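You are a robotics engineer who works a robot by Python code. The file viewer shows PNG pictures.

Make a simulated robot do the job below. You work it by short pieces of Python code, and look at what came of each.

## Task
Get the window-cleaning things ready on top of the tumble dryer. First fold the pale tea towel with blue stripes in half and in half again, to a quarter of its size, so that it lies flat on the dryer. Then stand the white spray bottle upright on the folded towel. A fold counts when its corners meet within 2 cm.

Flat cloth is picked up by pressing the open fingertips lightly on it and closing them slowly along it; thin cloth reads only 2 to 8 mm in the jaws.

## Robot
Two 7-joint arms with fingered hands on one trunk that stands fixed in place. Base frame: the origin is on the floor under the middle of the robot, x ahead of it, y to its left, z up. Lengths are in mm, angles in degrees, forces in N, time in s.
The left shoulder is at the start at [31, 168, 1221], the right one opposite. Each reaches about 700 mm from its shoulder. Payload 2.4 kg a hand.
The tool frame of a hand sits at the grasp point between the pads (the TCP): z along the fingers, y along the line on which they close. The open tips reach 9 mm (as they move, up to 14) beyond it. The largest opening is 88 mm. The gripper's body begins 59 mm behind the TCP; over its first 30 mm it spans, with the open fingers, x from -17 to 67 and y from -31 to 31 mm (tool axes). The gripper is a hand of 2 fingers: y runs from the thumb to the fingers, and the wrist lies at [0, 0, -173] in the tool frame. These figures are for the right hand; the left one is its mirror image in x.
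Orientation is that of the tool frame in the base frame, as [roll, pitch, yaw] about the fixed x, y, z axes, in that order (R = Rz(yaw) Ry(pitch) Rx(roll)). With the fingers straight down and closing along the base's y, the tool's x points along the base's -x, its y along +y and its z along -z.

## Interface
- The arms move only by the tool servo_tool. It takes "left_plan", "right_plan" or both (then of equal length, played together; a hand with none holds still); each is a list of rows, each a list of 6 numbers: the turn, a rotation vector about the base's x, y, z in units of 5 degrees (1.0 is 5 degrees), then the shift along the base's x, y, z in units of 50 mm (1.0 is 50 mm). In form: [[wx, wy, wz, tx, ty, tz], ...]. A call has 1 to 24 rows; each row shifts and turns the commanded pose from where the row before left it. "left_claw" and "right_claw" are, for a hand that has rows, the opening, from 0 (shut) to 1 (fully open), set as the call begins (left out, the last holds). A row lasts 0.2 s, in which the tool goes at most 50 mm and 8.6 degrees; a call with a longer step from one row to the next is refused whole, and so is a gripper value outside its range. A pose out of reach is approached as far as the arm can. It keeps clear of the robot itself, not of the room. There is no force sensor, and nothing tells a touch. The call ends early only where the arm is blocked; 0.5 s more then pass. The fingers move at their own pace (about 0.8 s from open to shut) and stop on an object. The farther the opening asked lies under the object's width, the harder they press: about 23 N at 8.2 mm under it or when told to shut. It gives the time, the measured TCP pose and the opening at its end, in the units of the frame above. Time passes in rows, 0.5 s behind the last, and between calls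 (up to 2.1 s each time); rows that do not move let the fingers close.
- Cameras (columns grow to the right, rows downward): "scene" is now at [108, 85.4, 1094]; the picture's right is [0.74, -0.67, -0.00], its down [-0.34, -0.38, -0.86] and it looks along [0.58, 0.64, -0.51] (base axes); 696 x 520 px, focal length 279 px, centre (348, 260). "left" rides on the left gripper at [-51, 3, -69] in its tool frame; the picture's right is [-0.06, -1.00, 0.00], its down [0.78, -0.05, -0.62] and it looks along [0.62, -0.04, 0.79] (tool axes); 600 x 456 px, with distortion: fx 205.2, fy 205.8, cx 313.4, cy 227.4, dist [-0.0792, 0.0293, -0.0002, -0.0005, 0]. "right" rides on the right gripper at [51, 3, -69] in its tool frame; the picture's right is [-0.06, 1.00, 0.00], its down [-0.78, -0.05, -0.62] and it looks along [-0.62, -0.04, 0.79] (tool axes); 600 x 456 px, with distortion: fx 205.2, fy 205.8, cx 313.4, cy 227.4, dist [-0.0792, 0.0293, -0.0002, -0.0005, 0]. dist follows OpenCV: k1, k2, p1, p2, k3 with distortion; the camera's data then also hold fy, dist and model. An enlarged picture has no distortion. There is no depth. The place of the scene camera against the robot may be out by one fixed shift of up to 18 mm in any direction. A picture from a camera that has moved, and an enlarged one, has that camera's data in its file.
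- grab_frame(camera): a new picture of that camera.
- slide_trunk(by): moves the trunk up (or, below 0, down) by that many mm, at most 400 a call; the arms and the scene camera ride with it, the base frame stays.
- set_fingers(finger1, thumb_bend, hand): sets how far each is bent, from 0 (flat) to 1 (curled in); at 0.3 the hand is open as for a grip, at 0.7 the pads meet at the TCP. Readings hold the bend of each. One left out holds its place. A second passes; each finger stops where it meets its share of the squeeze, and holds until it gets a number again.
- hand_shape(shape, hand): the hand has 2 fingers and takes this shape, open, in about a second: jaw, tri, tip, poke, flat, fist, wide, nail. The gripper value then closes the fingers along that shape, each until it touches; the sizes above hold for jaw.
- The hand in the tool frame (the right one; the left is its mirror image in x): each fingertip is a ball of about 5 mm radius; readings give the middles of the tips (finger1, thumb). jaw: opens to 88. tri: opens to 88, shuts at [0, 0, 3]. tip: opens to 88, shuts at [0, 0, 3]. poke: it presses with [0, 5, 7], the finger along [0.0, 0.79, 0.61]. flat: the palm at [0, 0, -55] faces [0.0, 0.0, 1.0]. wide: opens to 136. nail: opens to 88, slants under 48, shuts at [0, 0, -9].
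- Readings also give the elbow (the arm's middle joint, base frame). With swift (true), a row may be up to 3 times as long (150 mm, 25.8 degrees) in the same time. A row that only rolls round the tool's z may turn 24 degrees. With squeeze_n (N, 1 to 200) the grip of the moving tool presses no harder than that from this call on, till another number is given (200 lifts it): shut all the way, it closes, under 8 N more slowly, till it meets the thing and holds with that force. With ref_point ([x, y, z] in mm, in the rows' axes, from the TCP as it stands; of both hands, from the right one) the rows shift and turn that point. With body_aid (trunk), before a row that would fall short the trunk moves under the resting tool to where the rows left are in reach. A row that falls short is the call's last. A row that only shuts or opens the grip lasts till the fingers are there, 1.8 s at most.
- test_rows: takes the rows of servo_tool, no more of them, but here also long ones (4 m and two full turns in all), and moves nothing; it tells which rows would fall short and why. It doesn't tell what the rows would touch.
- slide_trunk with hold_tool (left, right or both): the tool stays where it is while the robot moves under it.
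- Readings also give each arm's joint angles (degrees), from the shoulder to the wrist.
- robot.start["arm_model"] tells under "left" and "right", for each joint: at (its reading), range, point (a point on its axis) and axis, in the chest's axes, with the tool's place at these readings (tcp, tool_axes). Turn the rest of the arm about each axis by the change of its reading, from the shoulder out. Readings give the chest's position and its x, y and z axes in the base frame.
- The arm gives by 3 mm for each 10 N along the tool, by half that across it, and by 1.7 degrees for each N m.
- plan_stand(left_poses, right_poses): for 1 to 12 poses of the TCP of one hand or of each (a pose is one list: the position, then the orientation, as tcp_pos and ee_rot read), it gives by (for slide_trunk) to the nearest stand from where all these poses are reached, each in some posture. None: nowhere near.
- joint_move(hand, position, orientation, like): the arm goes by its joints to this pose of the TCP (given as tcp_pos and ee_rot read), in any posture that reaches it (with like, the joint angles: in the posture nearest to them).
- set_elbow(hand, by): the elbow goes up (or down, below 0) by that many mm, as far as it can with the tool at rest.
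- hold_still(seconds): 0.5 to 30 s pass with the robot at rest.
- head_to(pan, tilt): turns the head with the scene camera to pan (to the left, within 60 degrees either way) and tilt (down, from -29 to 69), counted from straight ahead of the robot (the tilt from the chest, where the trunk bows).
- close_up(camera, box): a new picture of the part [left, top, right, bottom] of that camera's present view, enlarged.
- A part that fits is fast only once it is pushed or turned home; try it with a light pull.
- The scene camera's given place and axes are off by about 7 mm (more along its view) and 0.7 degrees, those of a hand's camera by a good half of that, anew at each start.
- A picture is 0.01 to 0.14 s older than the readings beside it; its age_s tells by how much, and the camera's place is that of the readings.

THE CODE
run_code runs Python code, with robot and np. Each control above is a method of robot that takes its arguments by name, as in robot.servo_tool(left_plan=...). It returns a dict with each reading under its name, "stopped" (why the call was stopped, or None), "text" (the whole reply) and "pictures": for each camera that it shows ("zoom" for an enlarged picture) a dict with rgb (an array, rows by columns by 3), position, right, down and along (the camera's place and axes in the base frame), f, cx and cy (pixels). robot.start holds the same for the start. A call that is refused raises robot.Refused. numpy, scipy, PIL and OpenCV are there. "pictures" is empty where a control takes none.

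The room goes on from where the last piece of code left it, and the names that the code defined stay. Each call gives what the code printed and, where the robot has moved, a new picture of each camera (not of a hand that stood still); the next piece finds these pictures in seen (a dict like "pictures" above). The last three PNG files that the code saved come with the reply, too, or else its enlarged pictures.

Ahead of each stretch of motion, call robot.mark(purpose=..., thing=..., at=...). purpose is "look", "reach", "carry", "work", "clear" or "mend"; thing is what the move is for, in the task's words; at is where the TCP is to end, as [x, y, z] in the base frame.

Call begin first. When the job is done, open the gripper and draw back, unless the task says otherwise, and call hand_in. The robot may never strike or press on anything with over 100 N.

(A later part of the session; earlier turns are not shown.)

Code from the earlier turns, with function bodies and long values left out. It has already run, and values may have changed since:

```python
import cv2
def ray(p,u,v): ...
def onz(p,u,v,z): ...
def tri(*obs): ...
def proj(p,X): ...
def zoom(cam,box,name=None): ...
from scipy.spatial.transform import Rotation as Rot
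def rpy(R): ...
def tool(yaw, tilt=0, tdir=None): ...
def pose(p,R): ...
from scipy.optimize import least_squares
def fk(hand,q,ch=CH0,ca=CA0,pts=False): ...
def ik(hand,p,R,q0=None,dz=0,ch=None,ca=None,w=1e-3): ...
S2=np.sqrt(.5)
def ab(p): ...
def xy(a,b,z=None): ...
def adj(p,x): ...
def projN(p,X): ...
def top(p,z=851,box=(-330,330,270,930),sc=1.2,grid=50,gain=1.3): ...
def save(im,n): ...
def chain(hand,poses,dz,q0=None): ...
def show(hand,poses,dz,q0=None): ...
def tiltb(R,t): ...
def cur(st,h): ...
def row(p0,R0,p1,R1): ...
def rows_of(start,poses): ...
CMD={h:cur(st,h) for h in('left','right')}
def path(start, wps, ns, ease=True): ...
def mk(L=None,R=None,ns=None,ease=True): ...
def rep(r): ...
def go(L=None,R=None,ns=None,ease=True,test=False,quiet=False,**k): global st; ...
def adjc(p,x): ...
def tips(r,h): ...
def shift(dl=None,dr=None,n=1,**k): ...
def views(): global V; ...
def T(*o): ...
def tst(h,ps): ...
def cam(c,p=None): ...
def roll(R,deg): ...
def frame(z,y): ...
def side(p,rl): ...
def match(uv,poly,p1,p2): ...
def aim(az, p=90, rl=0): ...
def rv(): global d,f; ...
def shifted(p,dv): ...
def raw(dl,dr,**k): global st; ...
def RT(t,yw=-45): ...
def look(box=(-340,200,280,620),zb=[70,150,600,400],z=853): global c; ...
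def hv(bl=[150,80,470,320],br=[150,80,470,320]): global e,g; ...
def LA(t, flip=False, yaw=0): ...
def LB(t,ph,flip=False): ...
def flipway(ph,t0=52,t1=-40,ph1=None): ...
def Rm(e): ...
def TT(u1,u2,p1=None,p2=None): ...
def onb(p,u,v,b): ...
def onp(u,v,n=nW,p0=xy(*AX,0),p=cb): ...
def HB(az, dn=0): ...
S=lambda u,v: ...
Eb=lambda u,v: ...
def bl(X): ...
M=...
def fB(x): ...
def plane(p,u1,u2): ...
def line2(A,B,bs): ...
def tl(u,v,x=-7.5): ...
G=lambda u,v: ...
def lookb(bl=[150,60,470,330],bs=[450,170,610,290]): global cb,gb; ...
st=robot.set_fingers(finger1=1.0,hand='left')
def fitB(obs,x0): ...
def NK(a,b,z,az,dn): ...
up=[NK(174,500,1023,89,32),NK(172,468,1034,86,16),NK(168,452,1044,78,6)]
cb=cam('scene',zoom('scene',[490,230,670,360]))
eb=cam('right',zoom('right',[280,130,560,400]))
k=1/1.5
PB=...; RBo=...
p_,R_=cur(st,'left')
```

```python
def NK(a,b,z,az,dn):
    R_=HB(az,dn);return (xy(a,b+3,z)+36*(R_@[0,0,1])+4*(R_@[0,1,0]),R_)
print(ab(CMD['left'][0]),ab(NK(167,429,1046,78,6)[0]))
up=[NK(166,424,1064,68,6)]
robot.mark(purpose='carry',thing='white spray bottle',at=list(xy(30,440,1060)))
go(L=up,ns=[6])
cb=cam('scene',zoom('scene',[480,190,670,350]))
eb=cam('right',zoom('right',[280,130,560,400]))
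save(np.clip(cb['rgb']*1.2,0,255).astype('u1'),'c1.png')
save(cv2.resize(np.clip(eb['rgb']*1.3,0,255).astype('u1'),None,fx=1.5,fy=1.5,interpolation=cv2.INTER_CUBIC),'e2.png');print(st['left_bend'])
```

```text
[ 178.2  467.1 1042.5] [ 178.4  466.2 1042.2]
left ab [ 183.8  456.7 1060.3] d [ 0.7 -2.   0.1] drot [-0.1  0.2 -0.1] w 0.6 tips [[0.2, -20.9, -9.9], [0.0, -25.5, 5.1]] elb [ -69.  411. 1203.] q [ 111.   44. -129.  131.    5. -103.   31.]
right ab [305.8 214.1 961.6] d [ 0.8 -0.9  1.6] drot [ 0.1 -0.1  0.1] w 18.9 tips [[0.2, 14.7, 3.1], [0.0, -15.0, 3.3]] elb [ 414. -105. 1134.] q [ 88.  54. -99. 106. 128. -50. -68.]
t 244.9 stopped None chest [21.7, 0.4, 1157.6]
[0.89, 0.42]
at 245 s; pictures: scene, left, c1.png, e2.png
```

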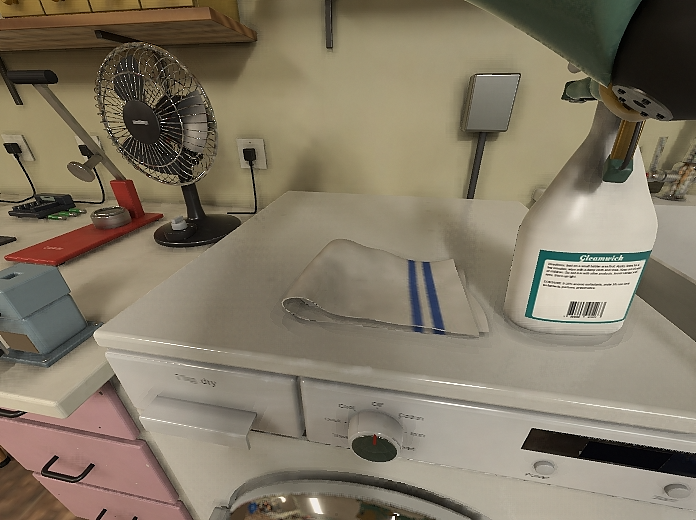

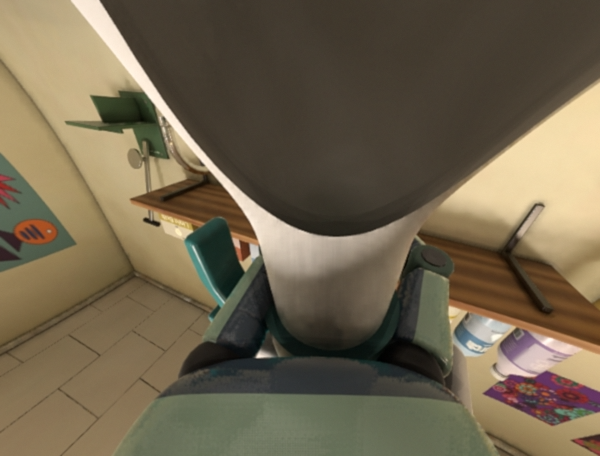

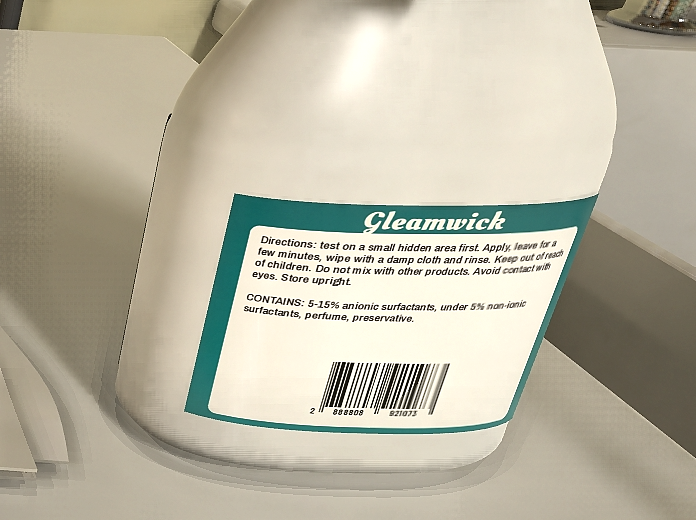

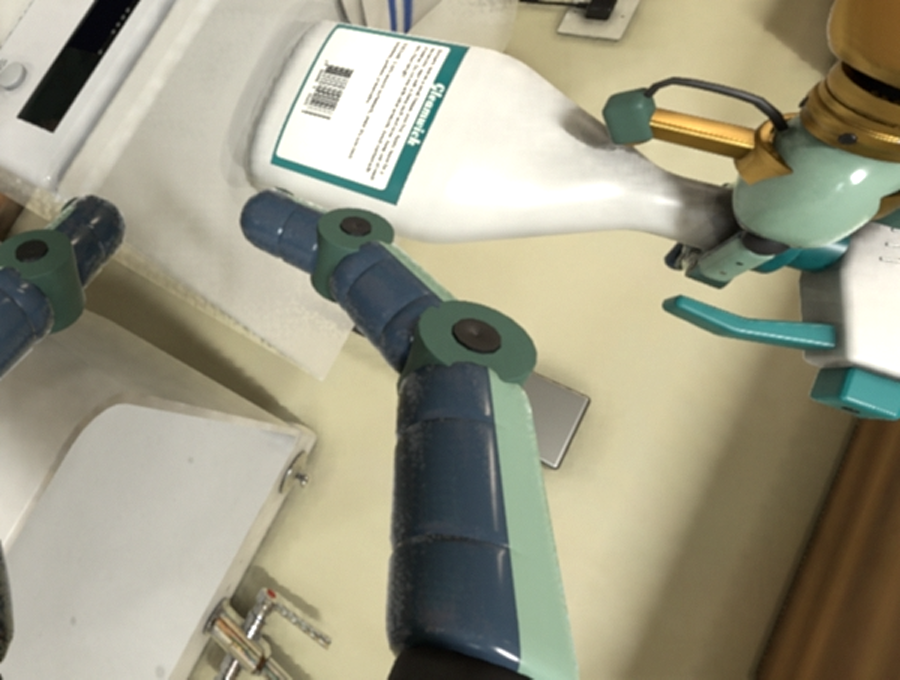

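```python
PB,RBo=fitB([('TL',cb,233,194),('TR',cb,599,192),('BL',cb,184,411),('BR',cb,508,421),('bar',cb,384,386),('TL',eb,468*k,46*k),('TR',eb,396*k,204*k),('BL',eb,336*k,23*k),('BR',eb,270*k,163*k),('bar',eb,328*k,90*k)],np.r_[170,420,850,0,0,0])
p_,R_=cur(st,'left')
for h in (0,135,190,206,224,238): print(h,(PB+RBo@[0,0,h]).round(),(R_.T@(xy(*(PB+RBo@[0,0,h]))-p_)).round(1))
eb=cam('right',zoom('right',[450,190,600,340]))
cb=cam('scene',zoom('scene',[540,50,680,160]))
save(np.hstack([np.clip(cb['rgb']*1.4,0,255).astype('u1')[:453],np.clip(eb['rgb']*1.4,0,255).astype('u1')]),'h.png')
```

```text
base [174.2 393.5 852. ] axis [-0.1  0.1  1. ] tilt 8.0 label az 5.4 res [0.2 0.1 0.7 1.8 1.3 0.3 0.9 1.  0.7 0.9]
0 [174. 393. 852.] [-213.8   14.8  -39.3]
135 [166. 411. 986.] [-79.5   1.1 -40.9]
190 [ 163.  418. 1040.] [-24.8  -4.5 -41.6]
206 [ 162.  420. 1056.] [ -8.9  -6.1 -41.7]
224 [ 161.  422. 1074.] [  9.  -8. -42.]
238 [ 160.  424. 1088.] [ 23.   -9.4 -42.1]
at 245 s; pictures: h.png
```

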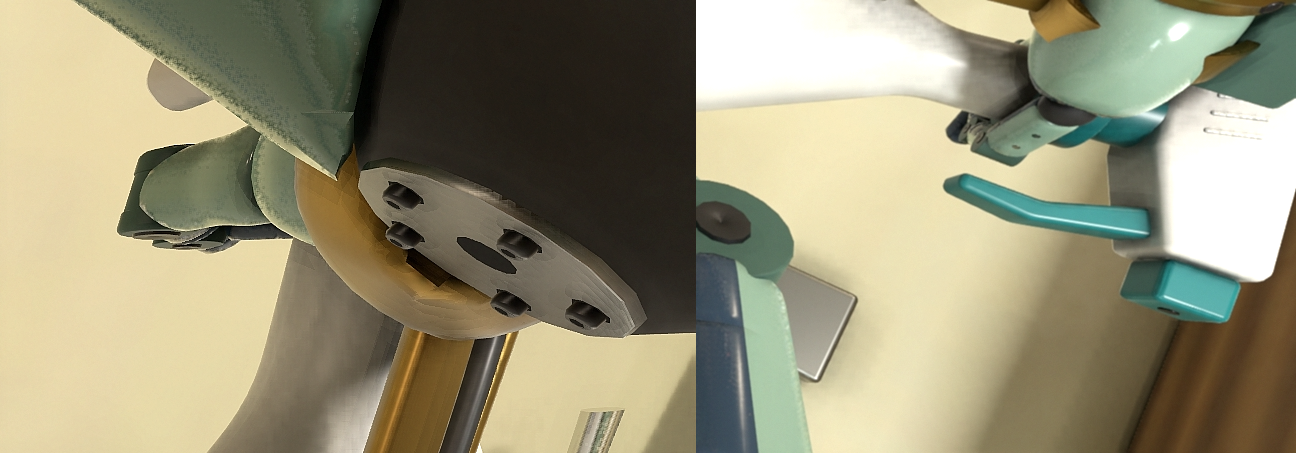

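```python
up=[NK(172,410,1092,68,5)]
go(L=up,ns=[7])
def lk2(bs=[470,170,670,350],be=[280,130,600,400]):
    global cb,eb
    cb=cam('scene',zoom('scene',bs));eb=cam('right',zoom('right',be))
    save(np.clip(cb['rgb']*1.2,0,255).astype('u1'),'c1.png')
    save(cv2.resize(np.clip(eb['rgb']*1.3,0,255).astype('u1'),None,fx=1.5,fy=1.5,interpolation=cv2.INTER_CUBIC),'e2.png');print(st['left_bend'])
lk2()
```

```text
left ab [ 189.4  441.9 1088.5] d [ 0.3 -2.9 -0.4] drot [ 0.   0.  -0.1] w 0.8 tips [[0.2, -20.9, -9.9], [0.0, -25.5, 5.1]] elb [ -69.  411. 1202.] q [ 109.   44. -122.  133.    6. -106.   25.]
right ab [305.5 214.4 961.4] d [ 0.5 -0.6  1.4] drot [ 0.1 -0.1  0.1] w 18.9 tips [[0.2, 14.7, 3.1], [0.0, -15.0, 3.3]] elb [ 414. -107. 1139.] q [  88.   53. -100.  106.  128.  -50.  -69.]
t 246.7 stopped None chest [21.6, 0.7, 1164.0]
[0.89, 0.43]
at 247 s; pictures: scene, left, c1.png, e2.png
```

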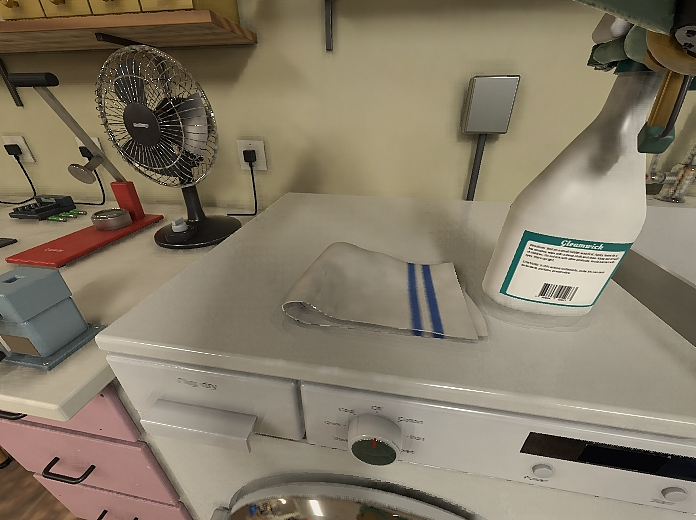

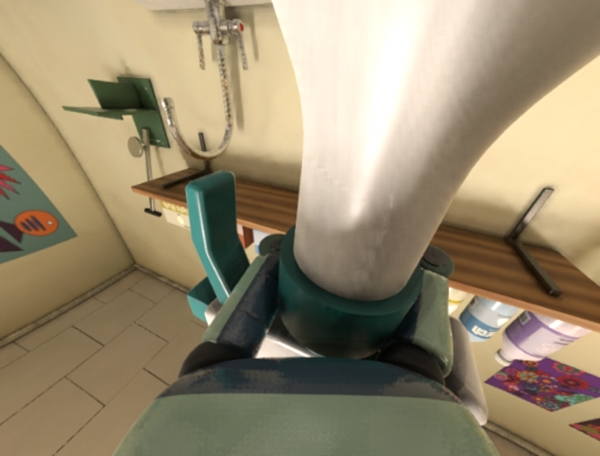

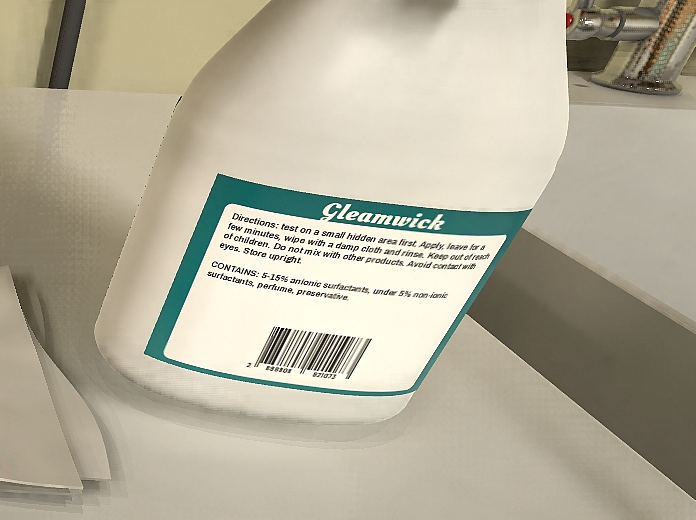

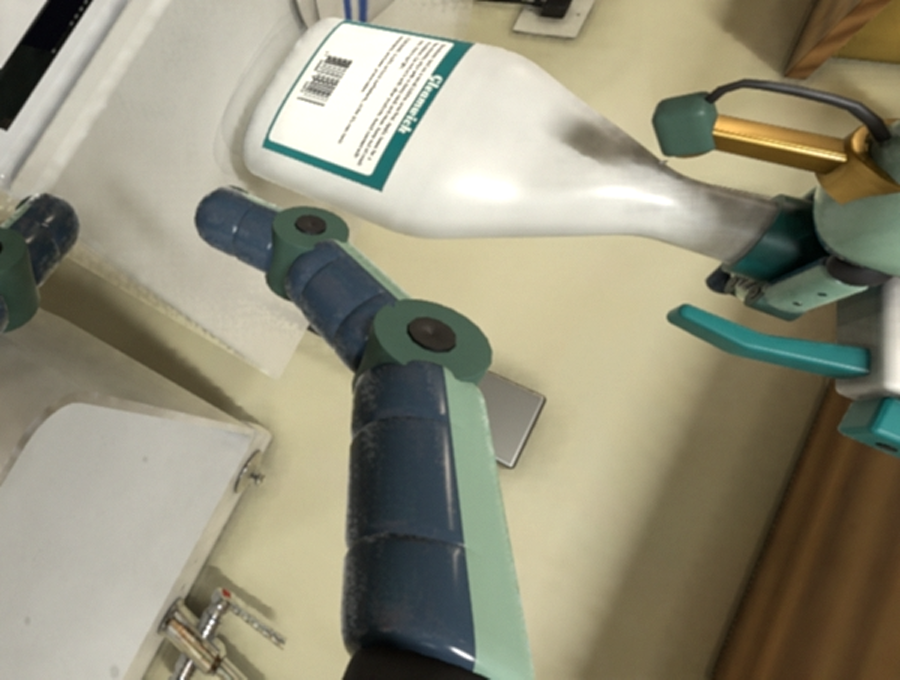

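```python
PB,RBo=fitB([('TL',cb,218,173),('TR',cb,532,208),('BL',cb,144,354),('BR',cb,412,392),('bar',cb,314,351),('TL',eb,473*k,43*k),('TR',eb,382*k,191*k),('BL',eb,342*k,19*k),('BR',eb,262*k,146*k),('bar',eb,327*k,81*k)],np.r_[170,420,850,0,0,0])
print(RBo.round(3)*100)
p_,R_=cur(st,'left')
for h in (0,80,135,206,224,238): print(h,(PB+RBo@[0,0,h]).round(),(R_.T@(xy(*(PB+RBo@[0,0,h]))-p_)).round(1))
```

```text
base [151.6 412.2 867.7] axis [0.1 0.  1. ] tilt 3.7 label az 2.3 res [0.5 0.8 0.8 2.4 1.5 0.5 1.6 1.  0.6 2.1]
[[99.7 -4.   6.3]
 [ 4.  99.9  0.6]
 [-6.4 -0.3 99.8]]
0 [152. 412. 868.] [-223.6  -23.9  -22.3]
80 [157. 413. 948.] [-143.9  -19.4  -27. ]
135 [ 160.  413. 1002.] [-89.  -16.3 -30.1]
206 [ 165.  413. 1073.] [-18.3 -12.2 -34.2]
224 [ 166.  414. 1091.] [ -0.3 -11.2 -35.3]
238 [ 167.  414. 1105.] [ 13.6 -10.4 -36.1]
at 247 s; pictures: none, as the robot has not moved
```

```python
OFF=PB-ab(cur(st,'left')[0]);AZ0=68
def rz(d): c_,s_=np.cos(np.radians(d)),np.sin(np.radians(d));return np.array([[c_,-s_,0],[s_,c_,0],[0,0,1]])
def BP(a,b,z,az,dn=5): return (xy(*(np.array([a,b,z])-rz(az-AZ0)@OFF+[-0.3,2.9,0.4])),HB(az,dn))
for azf in (10,4,-2):
    cw=[BP(140,432,892,54),BP(80,452,897,28),BP(-3,428,892,azf)]
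    dw=[BP(-3,428,860,azf),BP(-3,428,818,azf,18),BP(-70,428,840,azf,18)]
    ps=path(CMD['left'],cw+dw,[3,4,4,1,2,2],False);print(azf,tst('left',ps)[:200])
show('left',ps,-58,np.array(st['left_joint angles']))
```

```text
10 every row is in reach
4 every row is in reach
-2 every row is in reach
l [ 189.  448. 1100.] err 0.0 d 263 elb [ -90.  408. 1211.] q [ 111.   48. -123.  132.    5.  -97.   23.]
l [ 187.  451. 1108.] err 0.0 d 256 elb [-113.  407. 1214.] q [ 114.   52. -124.  133.    3.  -90.   21.]
l [ 184.  455. 1113.] err 0.0 d 252 elb [-137.  404. 1213.] q [ 116.   57. -125.  135.    0.  -82.   19.]
l [ 176.  457. 1115.] err 0.0 d 248 elb [-170.  398. 1206.] q [ 118.   64. -127.  136.   -3.  -70.   17.]
l [ 162.  458. 1117.] err 0.0 d 243 elb [-208.  386. 1192.] q [ 120.   73. -128.  137.   -6.  -57.   13.]
l [ 145.  457. 1118.] err 0.0 d 242 elb [-245.  368. 1174.] q [ 122.   83. -129.  137.   -7.  -43.    8.]
l [ 128.  453. 1118.] err 0.0 d 245 elb [-273.  347. 1155.] q [ 123.   92. -127.  136.   -3.  -28.    0.]
l [ 105.  444. 1118.] err 0.0 d 248 elb [-300.  320. 1144.] q [ 112.  100. -115.  136.    8.  -13.  -14.]
l [  75.  427. 1117.] err 0.0 d 250 elb [-323.  291. 1159.] q [ 92. 107. -97. 135.   4.   4. -10.]
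l [  49.  412. 1116.] err 0.0 d 259 elb [-336.  268. 1166.] q [ 88. 113. -95. 133.   2.  19.  -9.]
l [  38.  405. 1113.] err 0.0 d 276 elb [-337.  268. 1168.] q [ 87. 113. -94. 128.   0.  31.  -8.]
l [  38.  405. 1081.] err 0.0 d 282 elb [-334.  272. 1159.] q [  90.  112. -104.  127.    4.   31.  -18.]
l [  38.  405. 1054.] err 0.0 d 283 elb [-330.  279. 1166.] q [  85.  110. -102.  127.   -2.   29.  -15.]
l [  38.  405. 1039.] err 0.0 d 281 elb [-327.  284. 1177.] q [ 77. 109. -95. 127. -11.  26.  -6.]
l [  17.  405. 1043.] err 0.0 d 283 elb [-336.  268. 1181.] q [ 77. 113. -95. 127. -10.  31.  -7.]
l [ -29.  405. 1061.] err 0.0 d 292 elb [-351.  231. 1192.] q [ 77. 122. -93. 124. -10.  42.  -7.]
at 247 s; pictures: scene
```

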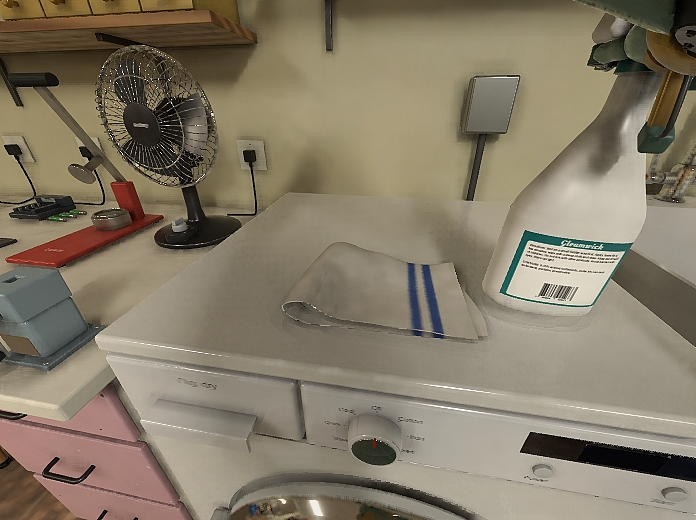

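```python
AZF=8
cw=[BP(142,430,893,55),BP(80,450,897,30),BP(-3,428,890,AZF)]
robot.mark(purpose='carry',thing='white spray bottle',at=list(BP(-3,428,860,AZF)[0]))
go(L=cw,ns=[6,7,9])
lk2(bs=[260,120,520,360],be=[330,40,600,300])
```

```text
left ab [  40.7  410.4 1112.1] d [-0.6 -2.6  0.9] drot [-0.1 -0.  -0.3] w 0.8 tips [[0.2, -20.9, -9.9], [0.0, -25.5, 5.1]] elb [-337.  254. 1179.] q [ 81. 117. -90. 137.  18.  19. -25.]
right ab [302.7 215.6 960.3] d [-2.3  0.6  0.3] drot [ 0.  -0.2  0.1] w 18.9 tips [[0.2, 14.7, 3.1], [0.0, -15.0, 3.3]] elb [ 416. -105. 1136.] q [  88.   53. -100.  105.  128.  -50.  -69.]
t 252.2 stopped None chest [19.4, 1.0, 1161.4]
[0.89, 0.43]
at 252 s; pictures: scene, left, c1.png, e2.png
```

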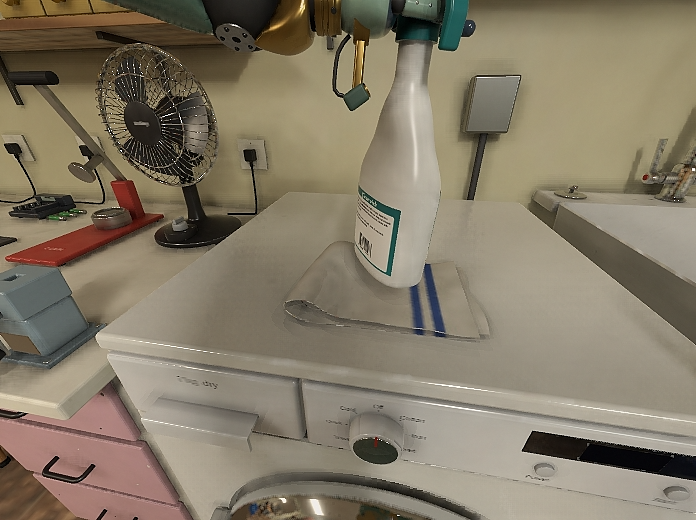

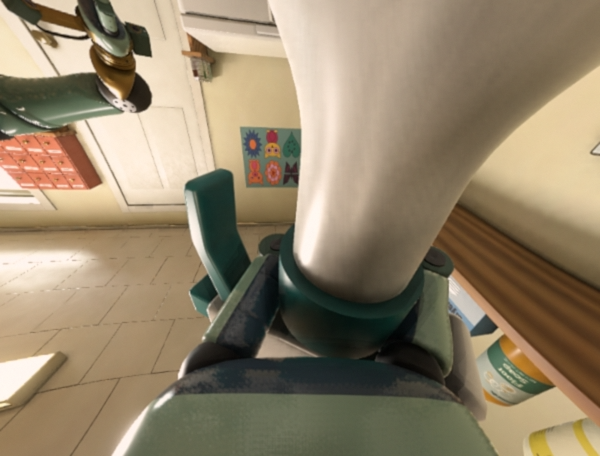

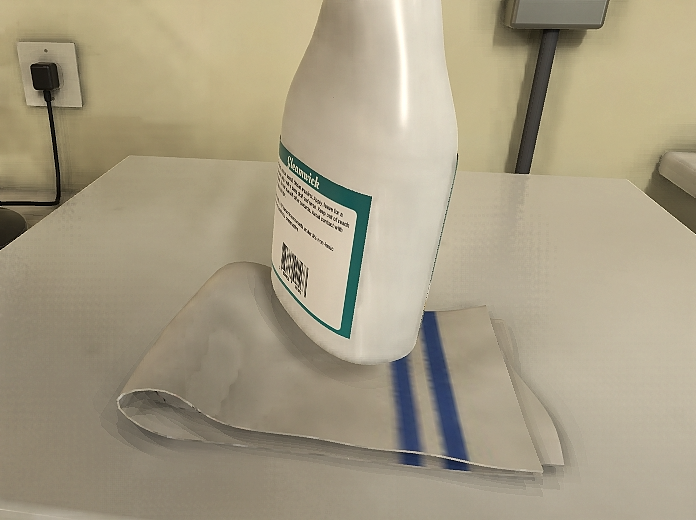

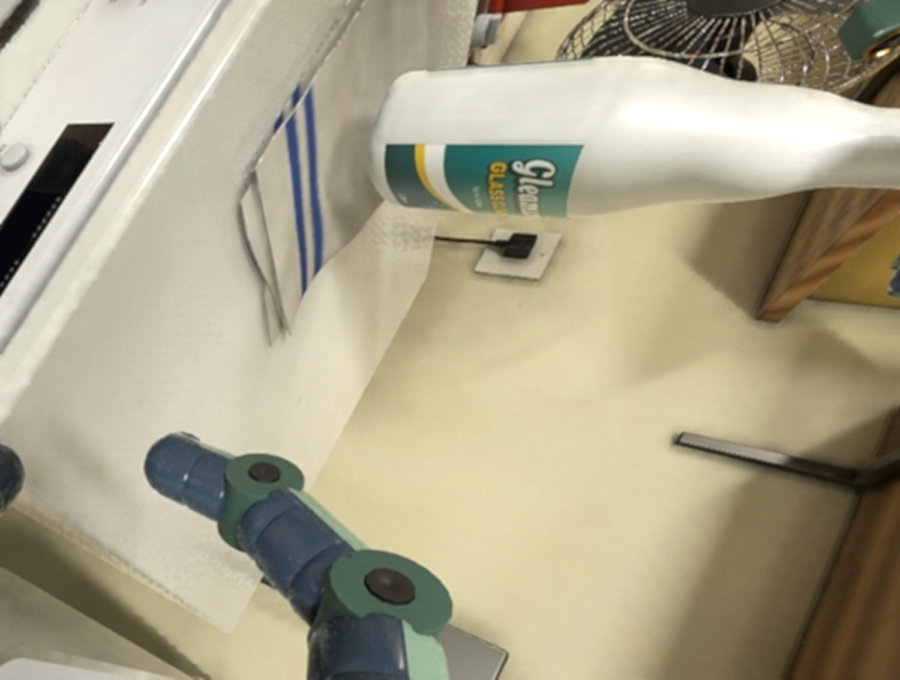

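```python
M.update(KB=np.array([44.8,19.5,18.4]),KT=np.array([45.3,19.5,87.5]))
PB,RBo=fitB([('TR',cb,371,196),('BR',cb,349,339),('bar',cb,294,269),('KB',eb,385*k,144*k),('KT',eb,583*k,145*k)],np.r_[-3,428,890,0,0,-1.0])
print(RBo.round(3)*100)
p_,R_=cur(st,'left')
for h in (0,80,135,206,224,238): print(h,(PB+RBo@[0,0,h]).round(),(R_.T@(xy(*(PB+RBo@[0,0,h]))-p_)).round(1))
print('pred base',ab(p_)+rz(AZF-AZ0)@OFF,'ring',ab(p_+R_@[-0.3,-11.2,-35.3]))
```

```text
base [-10.7 413.  894. ] axis [ 0. -0.  1.] tilt 1.6 label az -58.4 res [2.4 1.7 1.4 7.7 8.8]
[[ 52.4  85.2   1.9]
 [-85.2  52.4  -2.1]
 [ -2.8  -0.5 100. ]]
0 [-11. 413. 894.] [-221.6   -9.8  -31.8]
80 [ -9. 411. 974.] [-141.8   -7.8  -37.3]
135 [  -8.  410. 1029.] [-87.   -6.4 -41.2]
206 [  -7.  409. 1100.] [-16.2  -4.6 -46.1]
224 [  -6.  408. 1118.] [  1.8  -4.2 -47.4]
238 [  -6.  408. 1132.] [ 15.7  -3.8 -48.3]
pred base [ -3.9 428.3 891.3] ring [   4.3  416.8 1114.8]
at 252 s; pictures: none, as the robot has not moved
```

```python
Rprev=np.array([[.997,-.040,.063],[.040,.999,.006],[-.064,-.003,.998]])
Rp=rz(AZF-AZ0)@Rprev;Pp=ab(p_)+rz(AZF-AZ0)@OFF
for nme,uv in (('TR',(371,196)),('BR',(349,339)),('bar',(294,269)),('TL',None),('BL',None)):
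    print(nme,proj(cb,xy(*(Pp+Rp@M[nme]))).round(),uv)
for nme,uv in (('KB',(385*k,144*k)),('KT',(583*k,145*k))): print(nme,proj(eb,xy(*(Pp+Rp@M[nme]))).round(),np.round(uv))
print('towel corner by right cam',ab(onz(eb,240*k,206*k,855)),'scene',ab(onz(cb,564,464,855)))
```

```text
TR [392. 192.] (371, 196)
BR [370. 333.] (349, 339)
bar [314. 265.] (294, 269)
TL [296. 129.] None
BL [289. 249.] None
KB [257. 118.] [257.  96.]
KT [355. 120.] [389.  97.]
towel corner by right cam [ 98.6 365.4 855. ] scene [ 97.  363.8 855. ]
at 252 s; pictures: none, as the robot has not moved
```

```python
cb=cam('scene',zoom('scene',[300,0,500,300]));eb=cam('right',zoom('right',[400,60,600,200]))
save(cv2.resize(np.clip(cb['rgb']*1.2,0,255).astype('u1'),None,fx=1.5,fy=1.5,interpolation=cv2.INTER_CUBIC),'c1.png')
save(cv2.resize(np.clip(eb['rgb']*1.3,0,255).astype('u1'),None,fx=1.5,fy=1.5,interpolation=cv2.INTER_CUBIC),'e2.png')
```

```text
at 252 s; pictures: c1.png, e2.png
```

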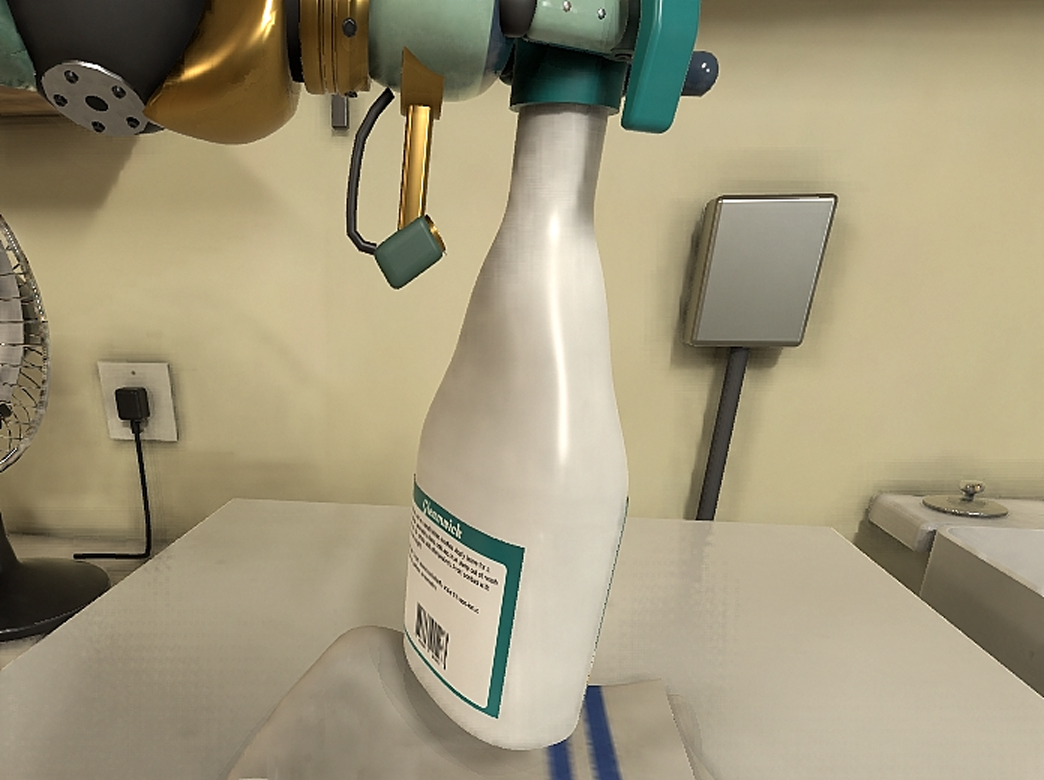

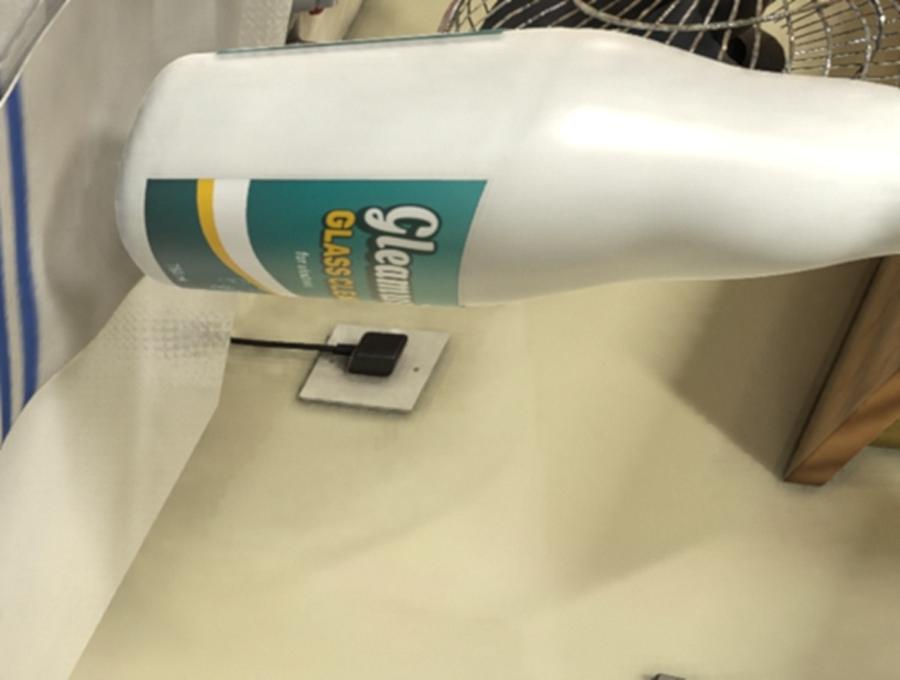

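```python
th=np.linspace(0,2*np.pi,360);SE=np.c_[51.5*np.sign(np.cos(th))*np.abs(np.cos(th))**(2/2.6),28*np.sign(np.sin(th))*np.abs(np.sin(th))**(2/2.6)]
CI=13.2*np.c_[np.cos(th),np.sin(th)]
def fitS(pts,lines,x0,k=1/1.5):
    def f(x):
        Rb=Rot.from_rotvec(x[3:]).as_matrix();r=[]
        for nme,p,u,v in pts:
            X=xy(*(x[:3]+Rb@M[nme]));o,d=ray(p,u*k,v*k);d=d/np.linalg.norm(d);r+=list(np.cross(X-o,d))
        for p,u1,u2,C,hs in lines:
            n,o=plane(p,np.array(u1)*k*1.5,np.array(u2)*k*1.5)
            for h in hs:
                Q=x[:3]+np.c_[C,np.full(len(C),h)]@Rb.T;W=np.c_[(Q[:,0]+Q[:,1])*S2,(Q[:,1]-Q[:,0])*S2,Q[:,2]]
                dd=(W-o)@n;dd*=np.sign(dd.mean());r.append(dd.min())
        return np.array(r)
    r=least_squares(f,x0);Rb=Rot.from_rotvec(r.x[3:]).as_matrix()
    print('base',r.x[:3].round(1),'lean a,b deg',np.degrees(Rb[:2,2]).round(1),'label az',round(np.degrees(np.arctan2(Rb[1,0],Rb[0,0])),1),'res',r.fun.round(1))
    return r.x[:3],Rb
PB,RBo=fitS([('TR',cb,524,548),('BR',cb,497,718),('bar',cb,432,635),('col',cb,565,108)],
 [(cb,(416,470),(404,635),SE,(20,85)),(cb,(628,500),(580,722),SE,(20,85)),(cb,(518,115),(509,190),CI,(185,203)),(cb,(608,118),(595,195),CI,(185,203)),(eb,(220,50),(500,31),SE,(20,85)),(eb,(190,288),(460,306),SE,(20,85))],np.r_[-8,420,892,0,0,-1.0])
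for h in (0,80,135,206,224,238): print(h,(PB+RBo@[0,0,h]).round(),(R_.T@(xy(*(PB+RBo@[0,0,h]))-p_)).round(1))
```

```text
base [-12.1 421.5 891.3] lean a,b deg [ 3.2 -2.9] label az -59.3 res [-0.1  0.2  0.2  0.2 -0.1  0.1 -0.1  0.8  1.1  0.4 -0.3 -0.3  1.1  0.9
  1.5  0.8  0.3  0.1  0.   0.1  0.8  0.1  1.3  1.1]
0 [-12. 421. 891.] [-224.3  -18.4  -31.8]
80 [ -8. 418. 971.] [-144.5  -13.8  -34.8]
135 [  -5.  415. 1026.] [-89.7 -10.6 -36.8]
206 [  -1.  411. 1097.] [-18.8  -6.4 -39.4]
224 [   0.  410. 1115.] [ -0.9  -5.4 -40.1]
238 [   1.  410. 1129.] [ 13.1  -4.5 -40.6]
at 252 s; pictures: none, as the robot has not moved
```

```python
p0,R0=CMD['left']
w1=p0+xy(7,6.5,-14);w2=p0+xy(7,6.5,-28);w3=p0+xy(7-12.5,6.5+11.4,-37)
robot.mark(purpose='carry',thing='white spray bottle',at=list(w3))
go(L=[(w1,R0),(w2,R0),(w3,R0)],ns=[3,3,5])
def lk3():
    global cb,eb
    cb=cam('scene',zoom('scene',[250,0,530,350]));eb=cam('right',zoom('right',[360,50,600,230]))
    save(cv2.resize(np.clip(cb['rgb']*1.2,0,255).astype('u1'),None,fx=1.5,fy=1.5,interpolation=cv2.INTER_CUBIC),'c1.png')
    save(cv2.resize(np.clip(eb['rgb']*1.3,0,255).astype('u1'),None,fx=1.5,fy=1.5,interpolation=cv2.INTER_CUBIC),'e2.png');print(st['left_bend'])
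lk3()
```

```text
left ab [  35.   428.6 1073.8] d [-0.8 -2.3 -0.4] drot [-0.2  0.2 -0.2] w 0.8 tips [[0.2, -20.9, -9.9], [0.0, -25.5, 5.1]] elb [-335.  268. 1169.] q [  85.  114. -101.  130.   19.   23.  -33.]
right ab [302.7 215.5 960.2] d [-2.3  0.5  0.2] drot [ 0.  -0.2  0.1] w 18.9 tips [[0.2, 14.7, 3.1], [0.0, -15.0, 3.3]] elb [ 416. -105. 1136.] q [  88.   53. -100.  105.  128.  -50.  -69.]
t 254.8 stopped None chest [19.2, 0.7, 1161.5]
[0.89, 0.43]
at 255 s; pictures: scene, left, c1.png, e2.png
```

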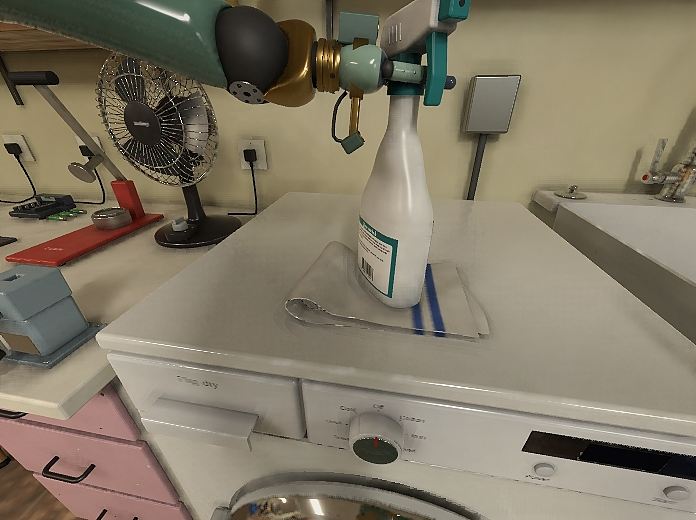

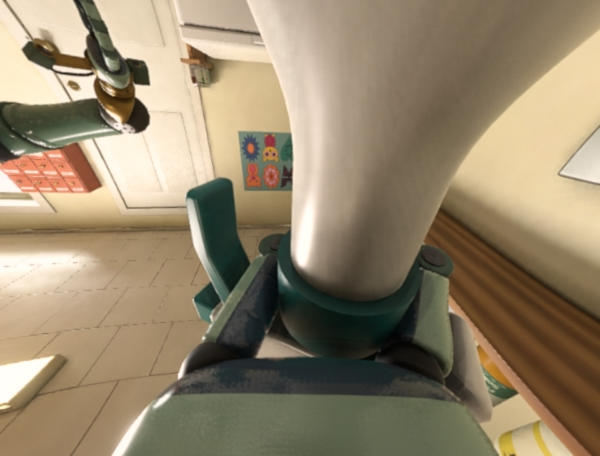

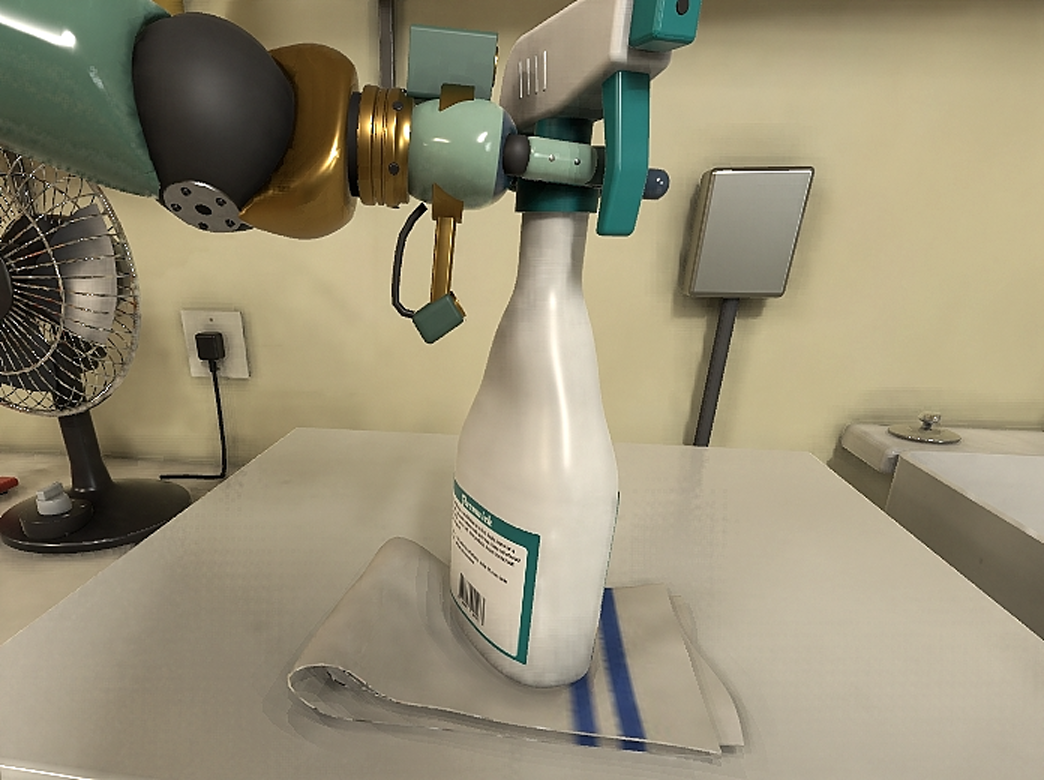

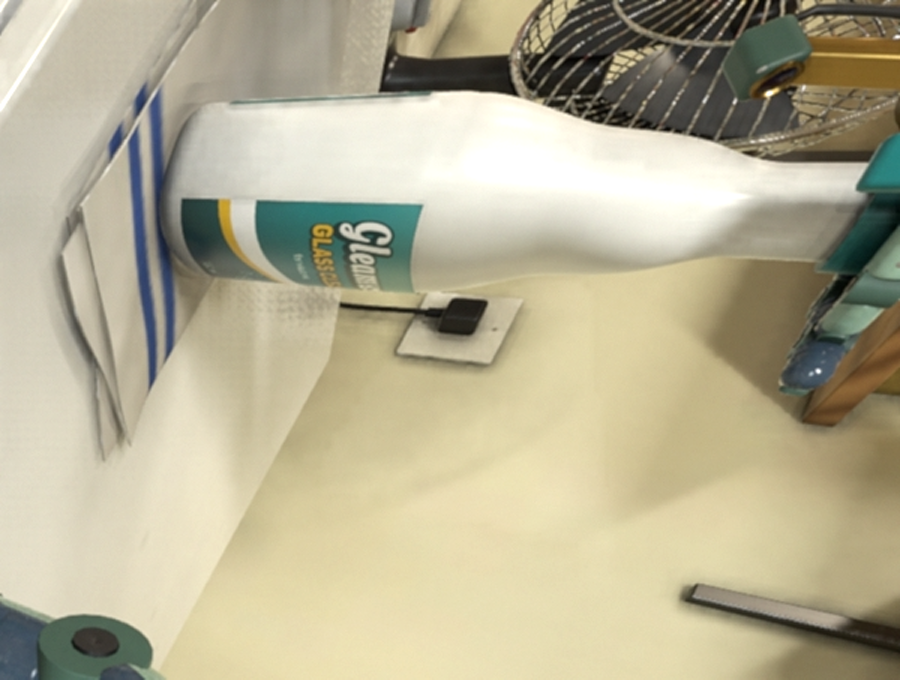

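```python
PB,RBo=fitS([('TR',cb,539,535),('BR',cb,526,665),('bar',cb,471,600),('col',cb,555,211)],
 [(cb,(454,480),(450,590),SE,(20,85)),(cb,(619,495),(590,665),SE,(20,85)),(cb,(521,218),(518,275),CI,(185,203)),(cb,(588,218),(582,275),CI,(185,203)),(eb,(232,101),(432,92),SE,(20,85)),(eb,(215,279),(412,292),SE,(20,85)),(eb,(780,162),(865,162),CI,(185,203)),(eb,(730,257),(815,262),CI,(185,203))],np.r_[-8,428,860,0,0,-1.0])
p_,R_=cur(st,'left')
for h in (0,80,135,180,206,224,238): print(h,(PB+RBo@[0,0,h]).round(),(R_.T@(xy(*(PB+RBo@[0,0,h]))-p_)).round(1))
print('trigger tip',R_.T@(xy(*(PB+RBo@[37,0,192]))-p_))
```

```text
base [ -8.3 431.1 855.2] lean a,b deg [ 0.8 -0.5] label az -59.2 res [ 0.1  0.1  0.4 -0.2 -0.1 -0.3 -0.6  1.6  1.4  0.9 -0.9  0.1  1.3  1.2
  1.   0.9 -0.2  0.2  0.3  0.   0.6  0.6  2.3  1.   0.2  0.2  0.3  0.5]
0 [ -8. 431. 855.] [-221.4   -9.5  -23.4]
80 [ -7. 430. 935.] [-141.7   -8.3  -29.4]
135 [ -6. 430. 990.] [-86.8  -7.5 -33.5]
180 [  -6.  430. 1035.] [-42.   -6.8 -36.8]
206 [  -5.  429. 1061.] [-16.   -6.4 -38.7]
224 [  -5.  429. 1079.] [  1.9  -6.1 -40.1]
238 [  -5.  429. 1093.] [ 15.9  -5.9 -41.1]
trigger tip [-29.4  27.4 -23.2]
at 255 s; pictures: none, as the robot has not moved
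```

```python
dC=CMD['left'][0]-p_
def RG_(z,dn,zt=39.5):
    Rr=HB(AZF,dn);return (xy(-5.6,429.6,z)+6.3*(Rr@[0,1,0])+zt*(Rr@[0,0,1])+dC,Rr)
print(ab(RG_(1077.2,5)[0]),ab(CMD['left'][0]))
robot.mark(purpose='clear',thing='white spray bottle',at=list(RG_(1035,17)[0]))
go(L=[RG_(1053,7),RG_(1036,17,38)],ns=[5,5])
lk3()
```

```text
[  35.1  431.1 1074.2] [  35.8  430.9 1074.2]
left ab [  30.5  427.  1026.7] d [-1.6 -3.7  1.4] drot [ 0.1  0.1 -0.3] w 0.5 tips [[0.1, -21.9, -9.8], [-0.1, -26.0, 5.4]] elb [-325.  281. 1186.] q [ 72. 111. -94. 129.  10.  18. -27.]
right ab [302.9 215.2 960.3] d [-2.1  0.2  0.3] drot [ 0.1 -0.1  0.2] w 18.9 tips [[0.2, 14.7, 3.1], [0.0, -15.0, 3.3]] elb [ 416. -105. 1136.] q [  88.   53. -100.  105.  128.  -50.  -69.]
t 257.2 stopped None chest [19.3, 0.1, 1161.9]
[0.89, 0.43]
at 257 s; pictures: scene, left, c1.png, e2.png
```

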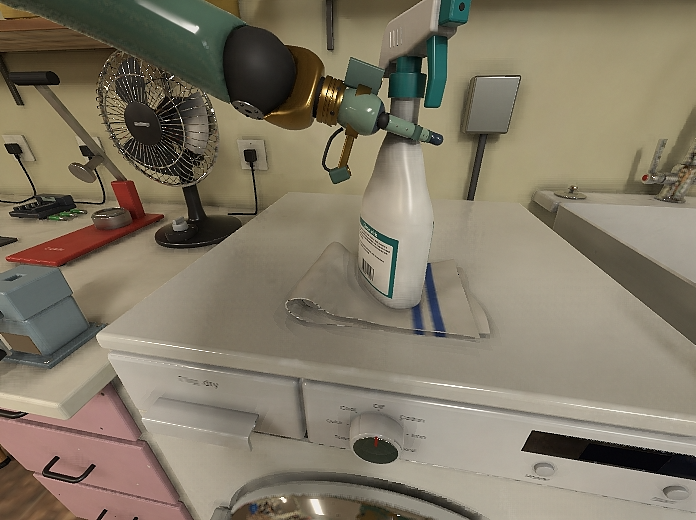

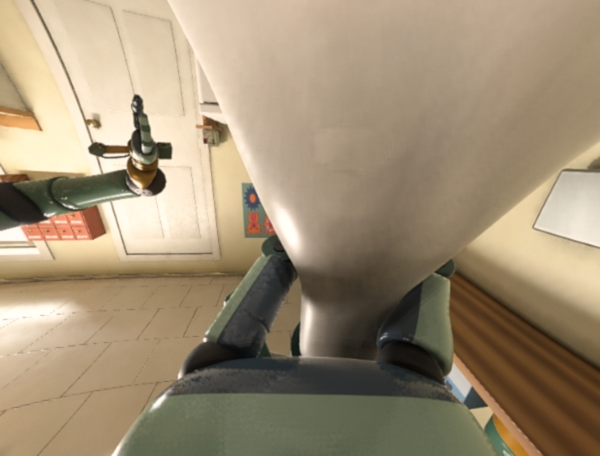

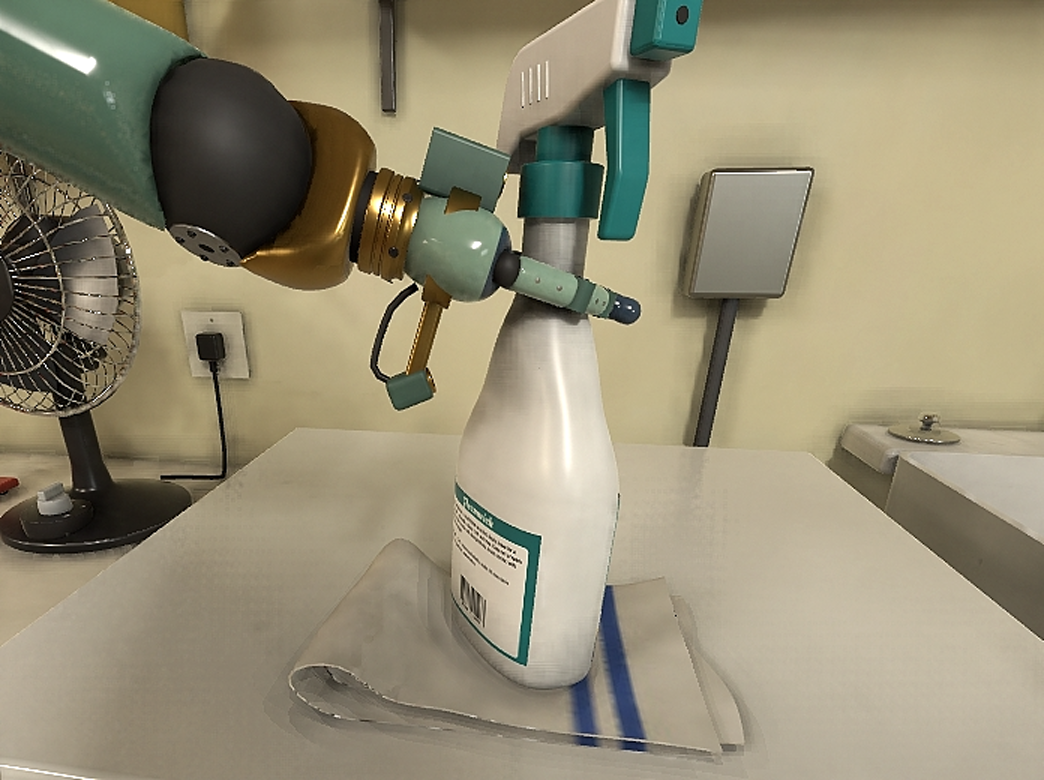

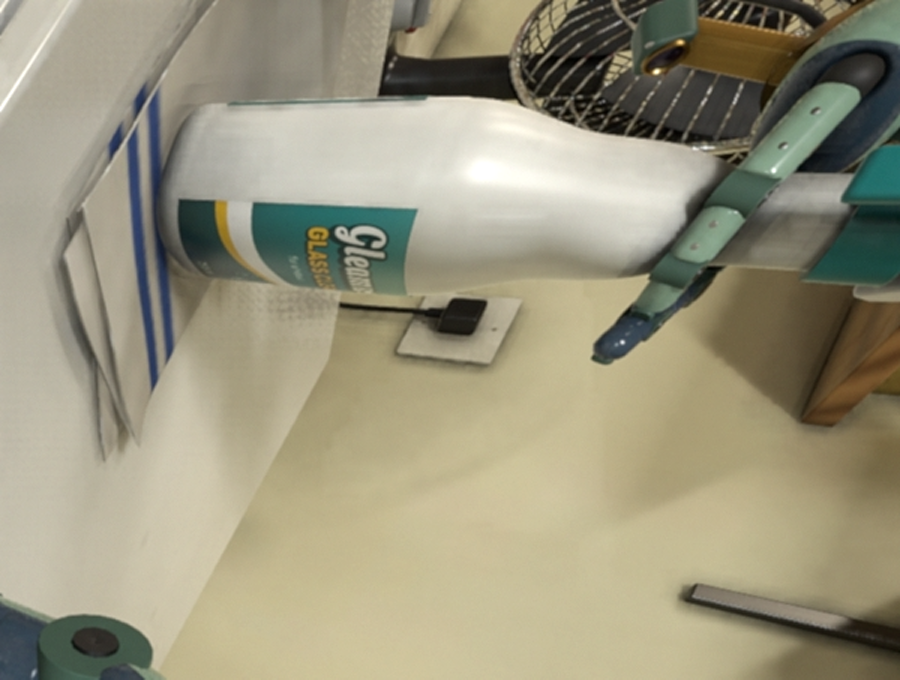

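```python
go(L=[CMD['left']],ns=[4],left_claw=0.5)
lk3()
```

```text
left ab [  31.   427.9 1025.1] d [-1.  -2.8 -0.2] drot [-0.2  0.1 -0.2] w 75.6 tips [[0.0, 39.4, 3.6], [0.0, -50.5, 0.8]] elb [-325.  284. 1182.] q [ 72. 111. -95. 129.  11.  18. -28.]
right ab [302.7 215.5 960.3] d [-2.3  0.5  0.3] drot [ 0.  -0.1  0.2] w 18.9 tips [[0.2, 14.7, 3.1], [0.0, -15.0, 3.3]] elb [ 416. -105. 1136.] q [  88.   53. -100.  105.  128.  -50.  -69.]
t 259.4 stopped None chest [19.7, 0.4, 1161.8]
[0.39, 0.32]
at 260 s; pictures: scene, left, c1.png, e2.png
```

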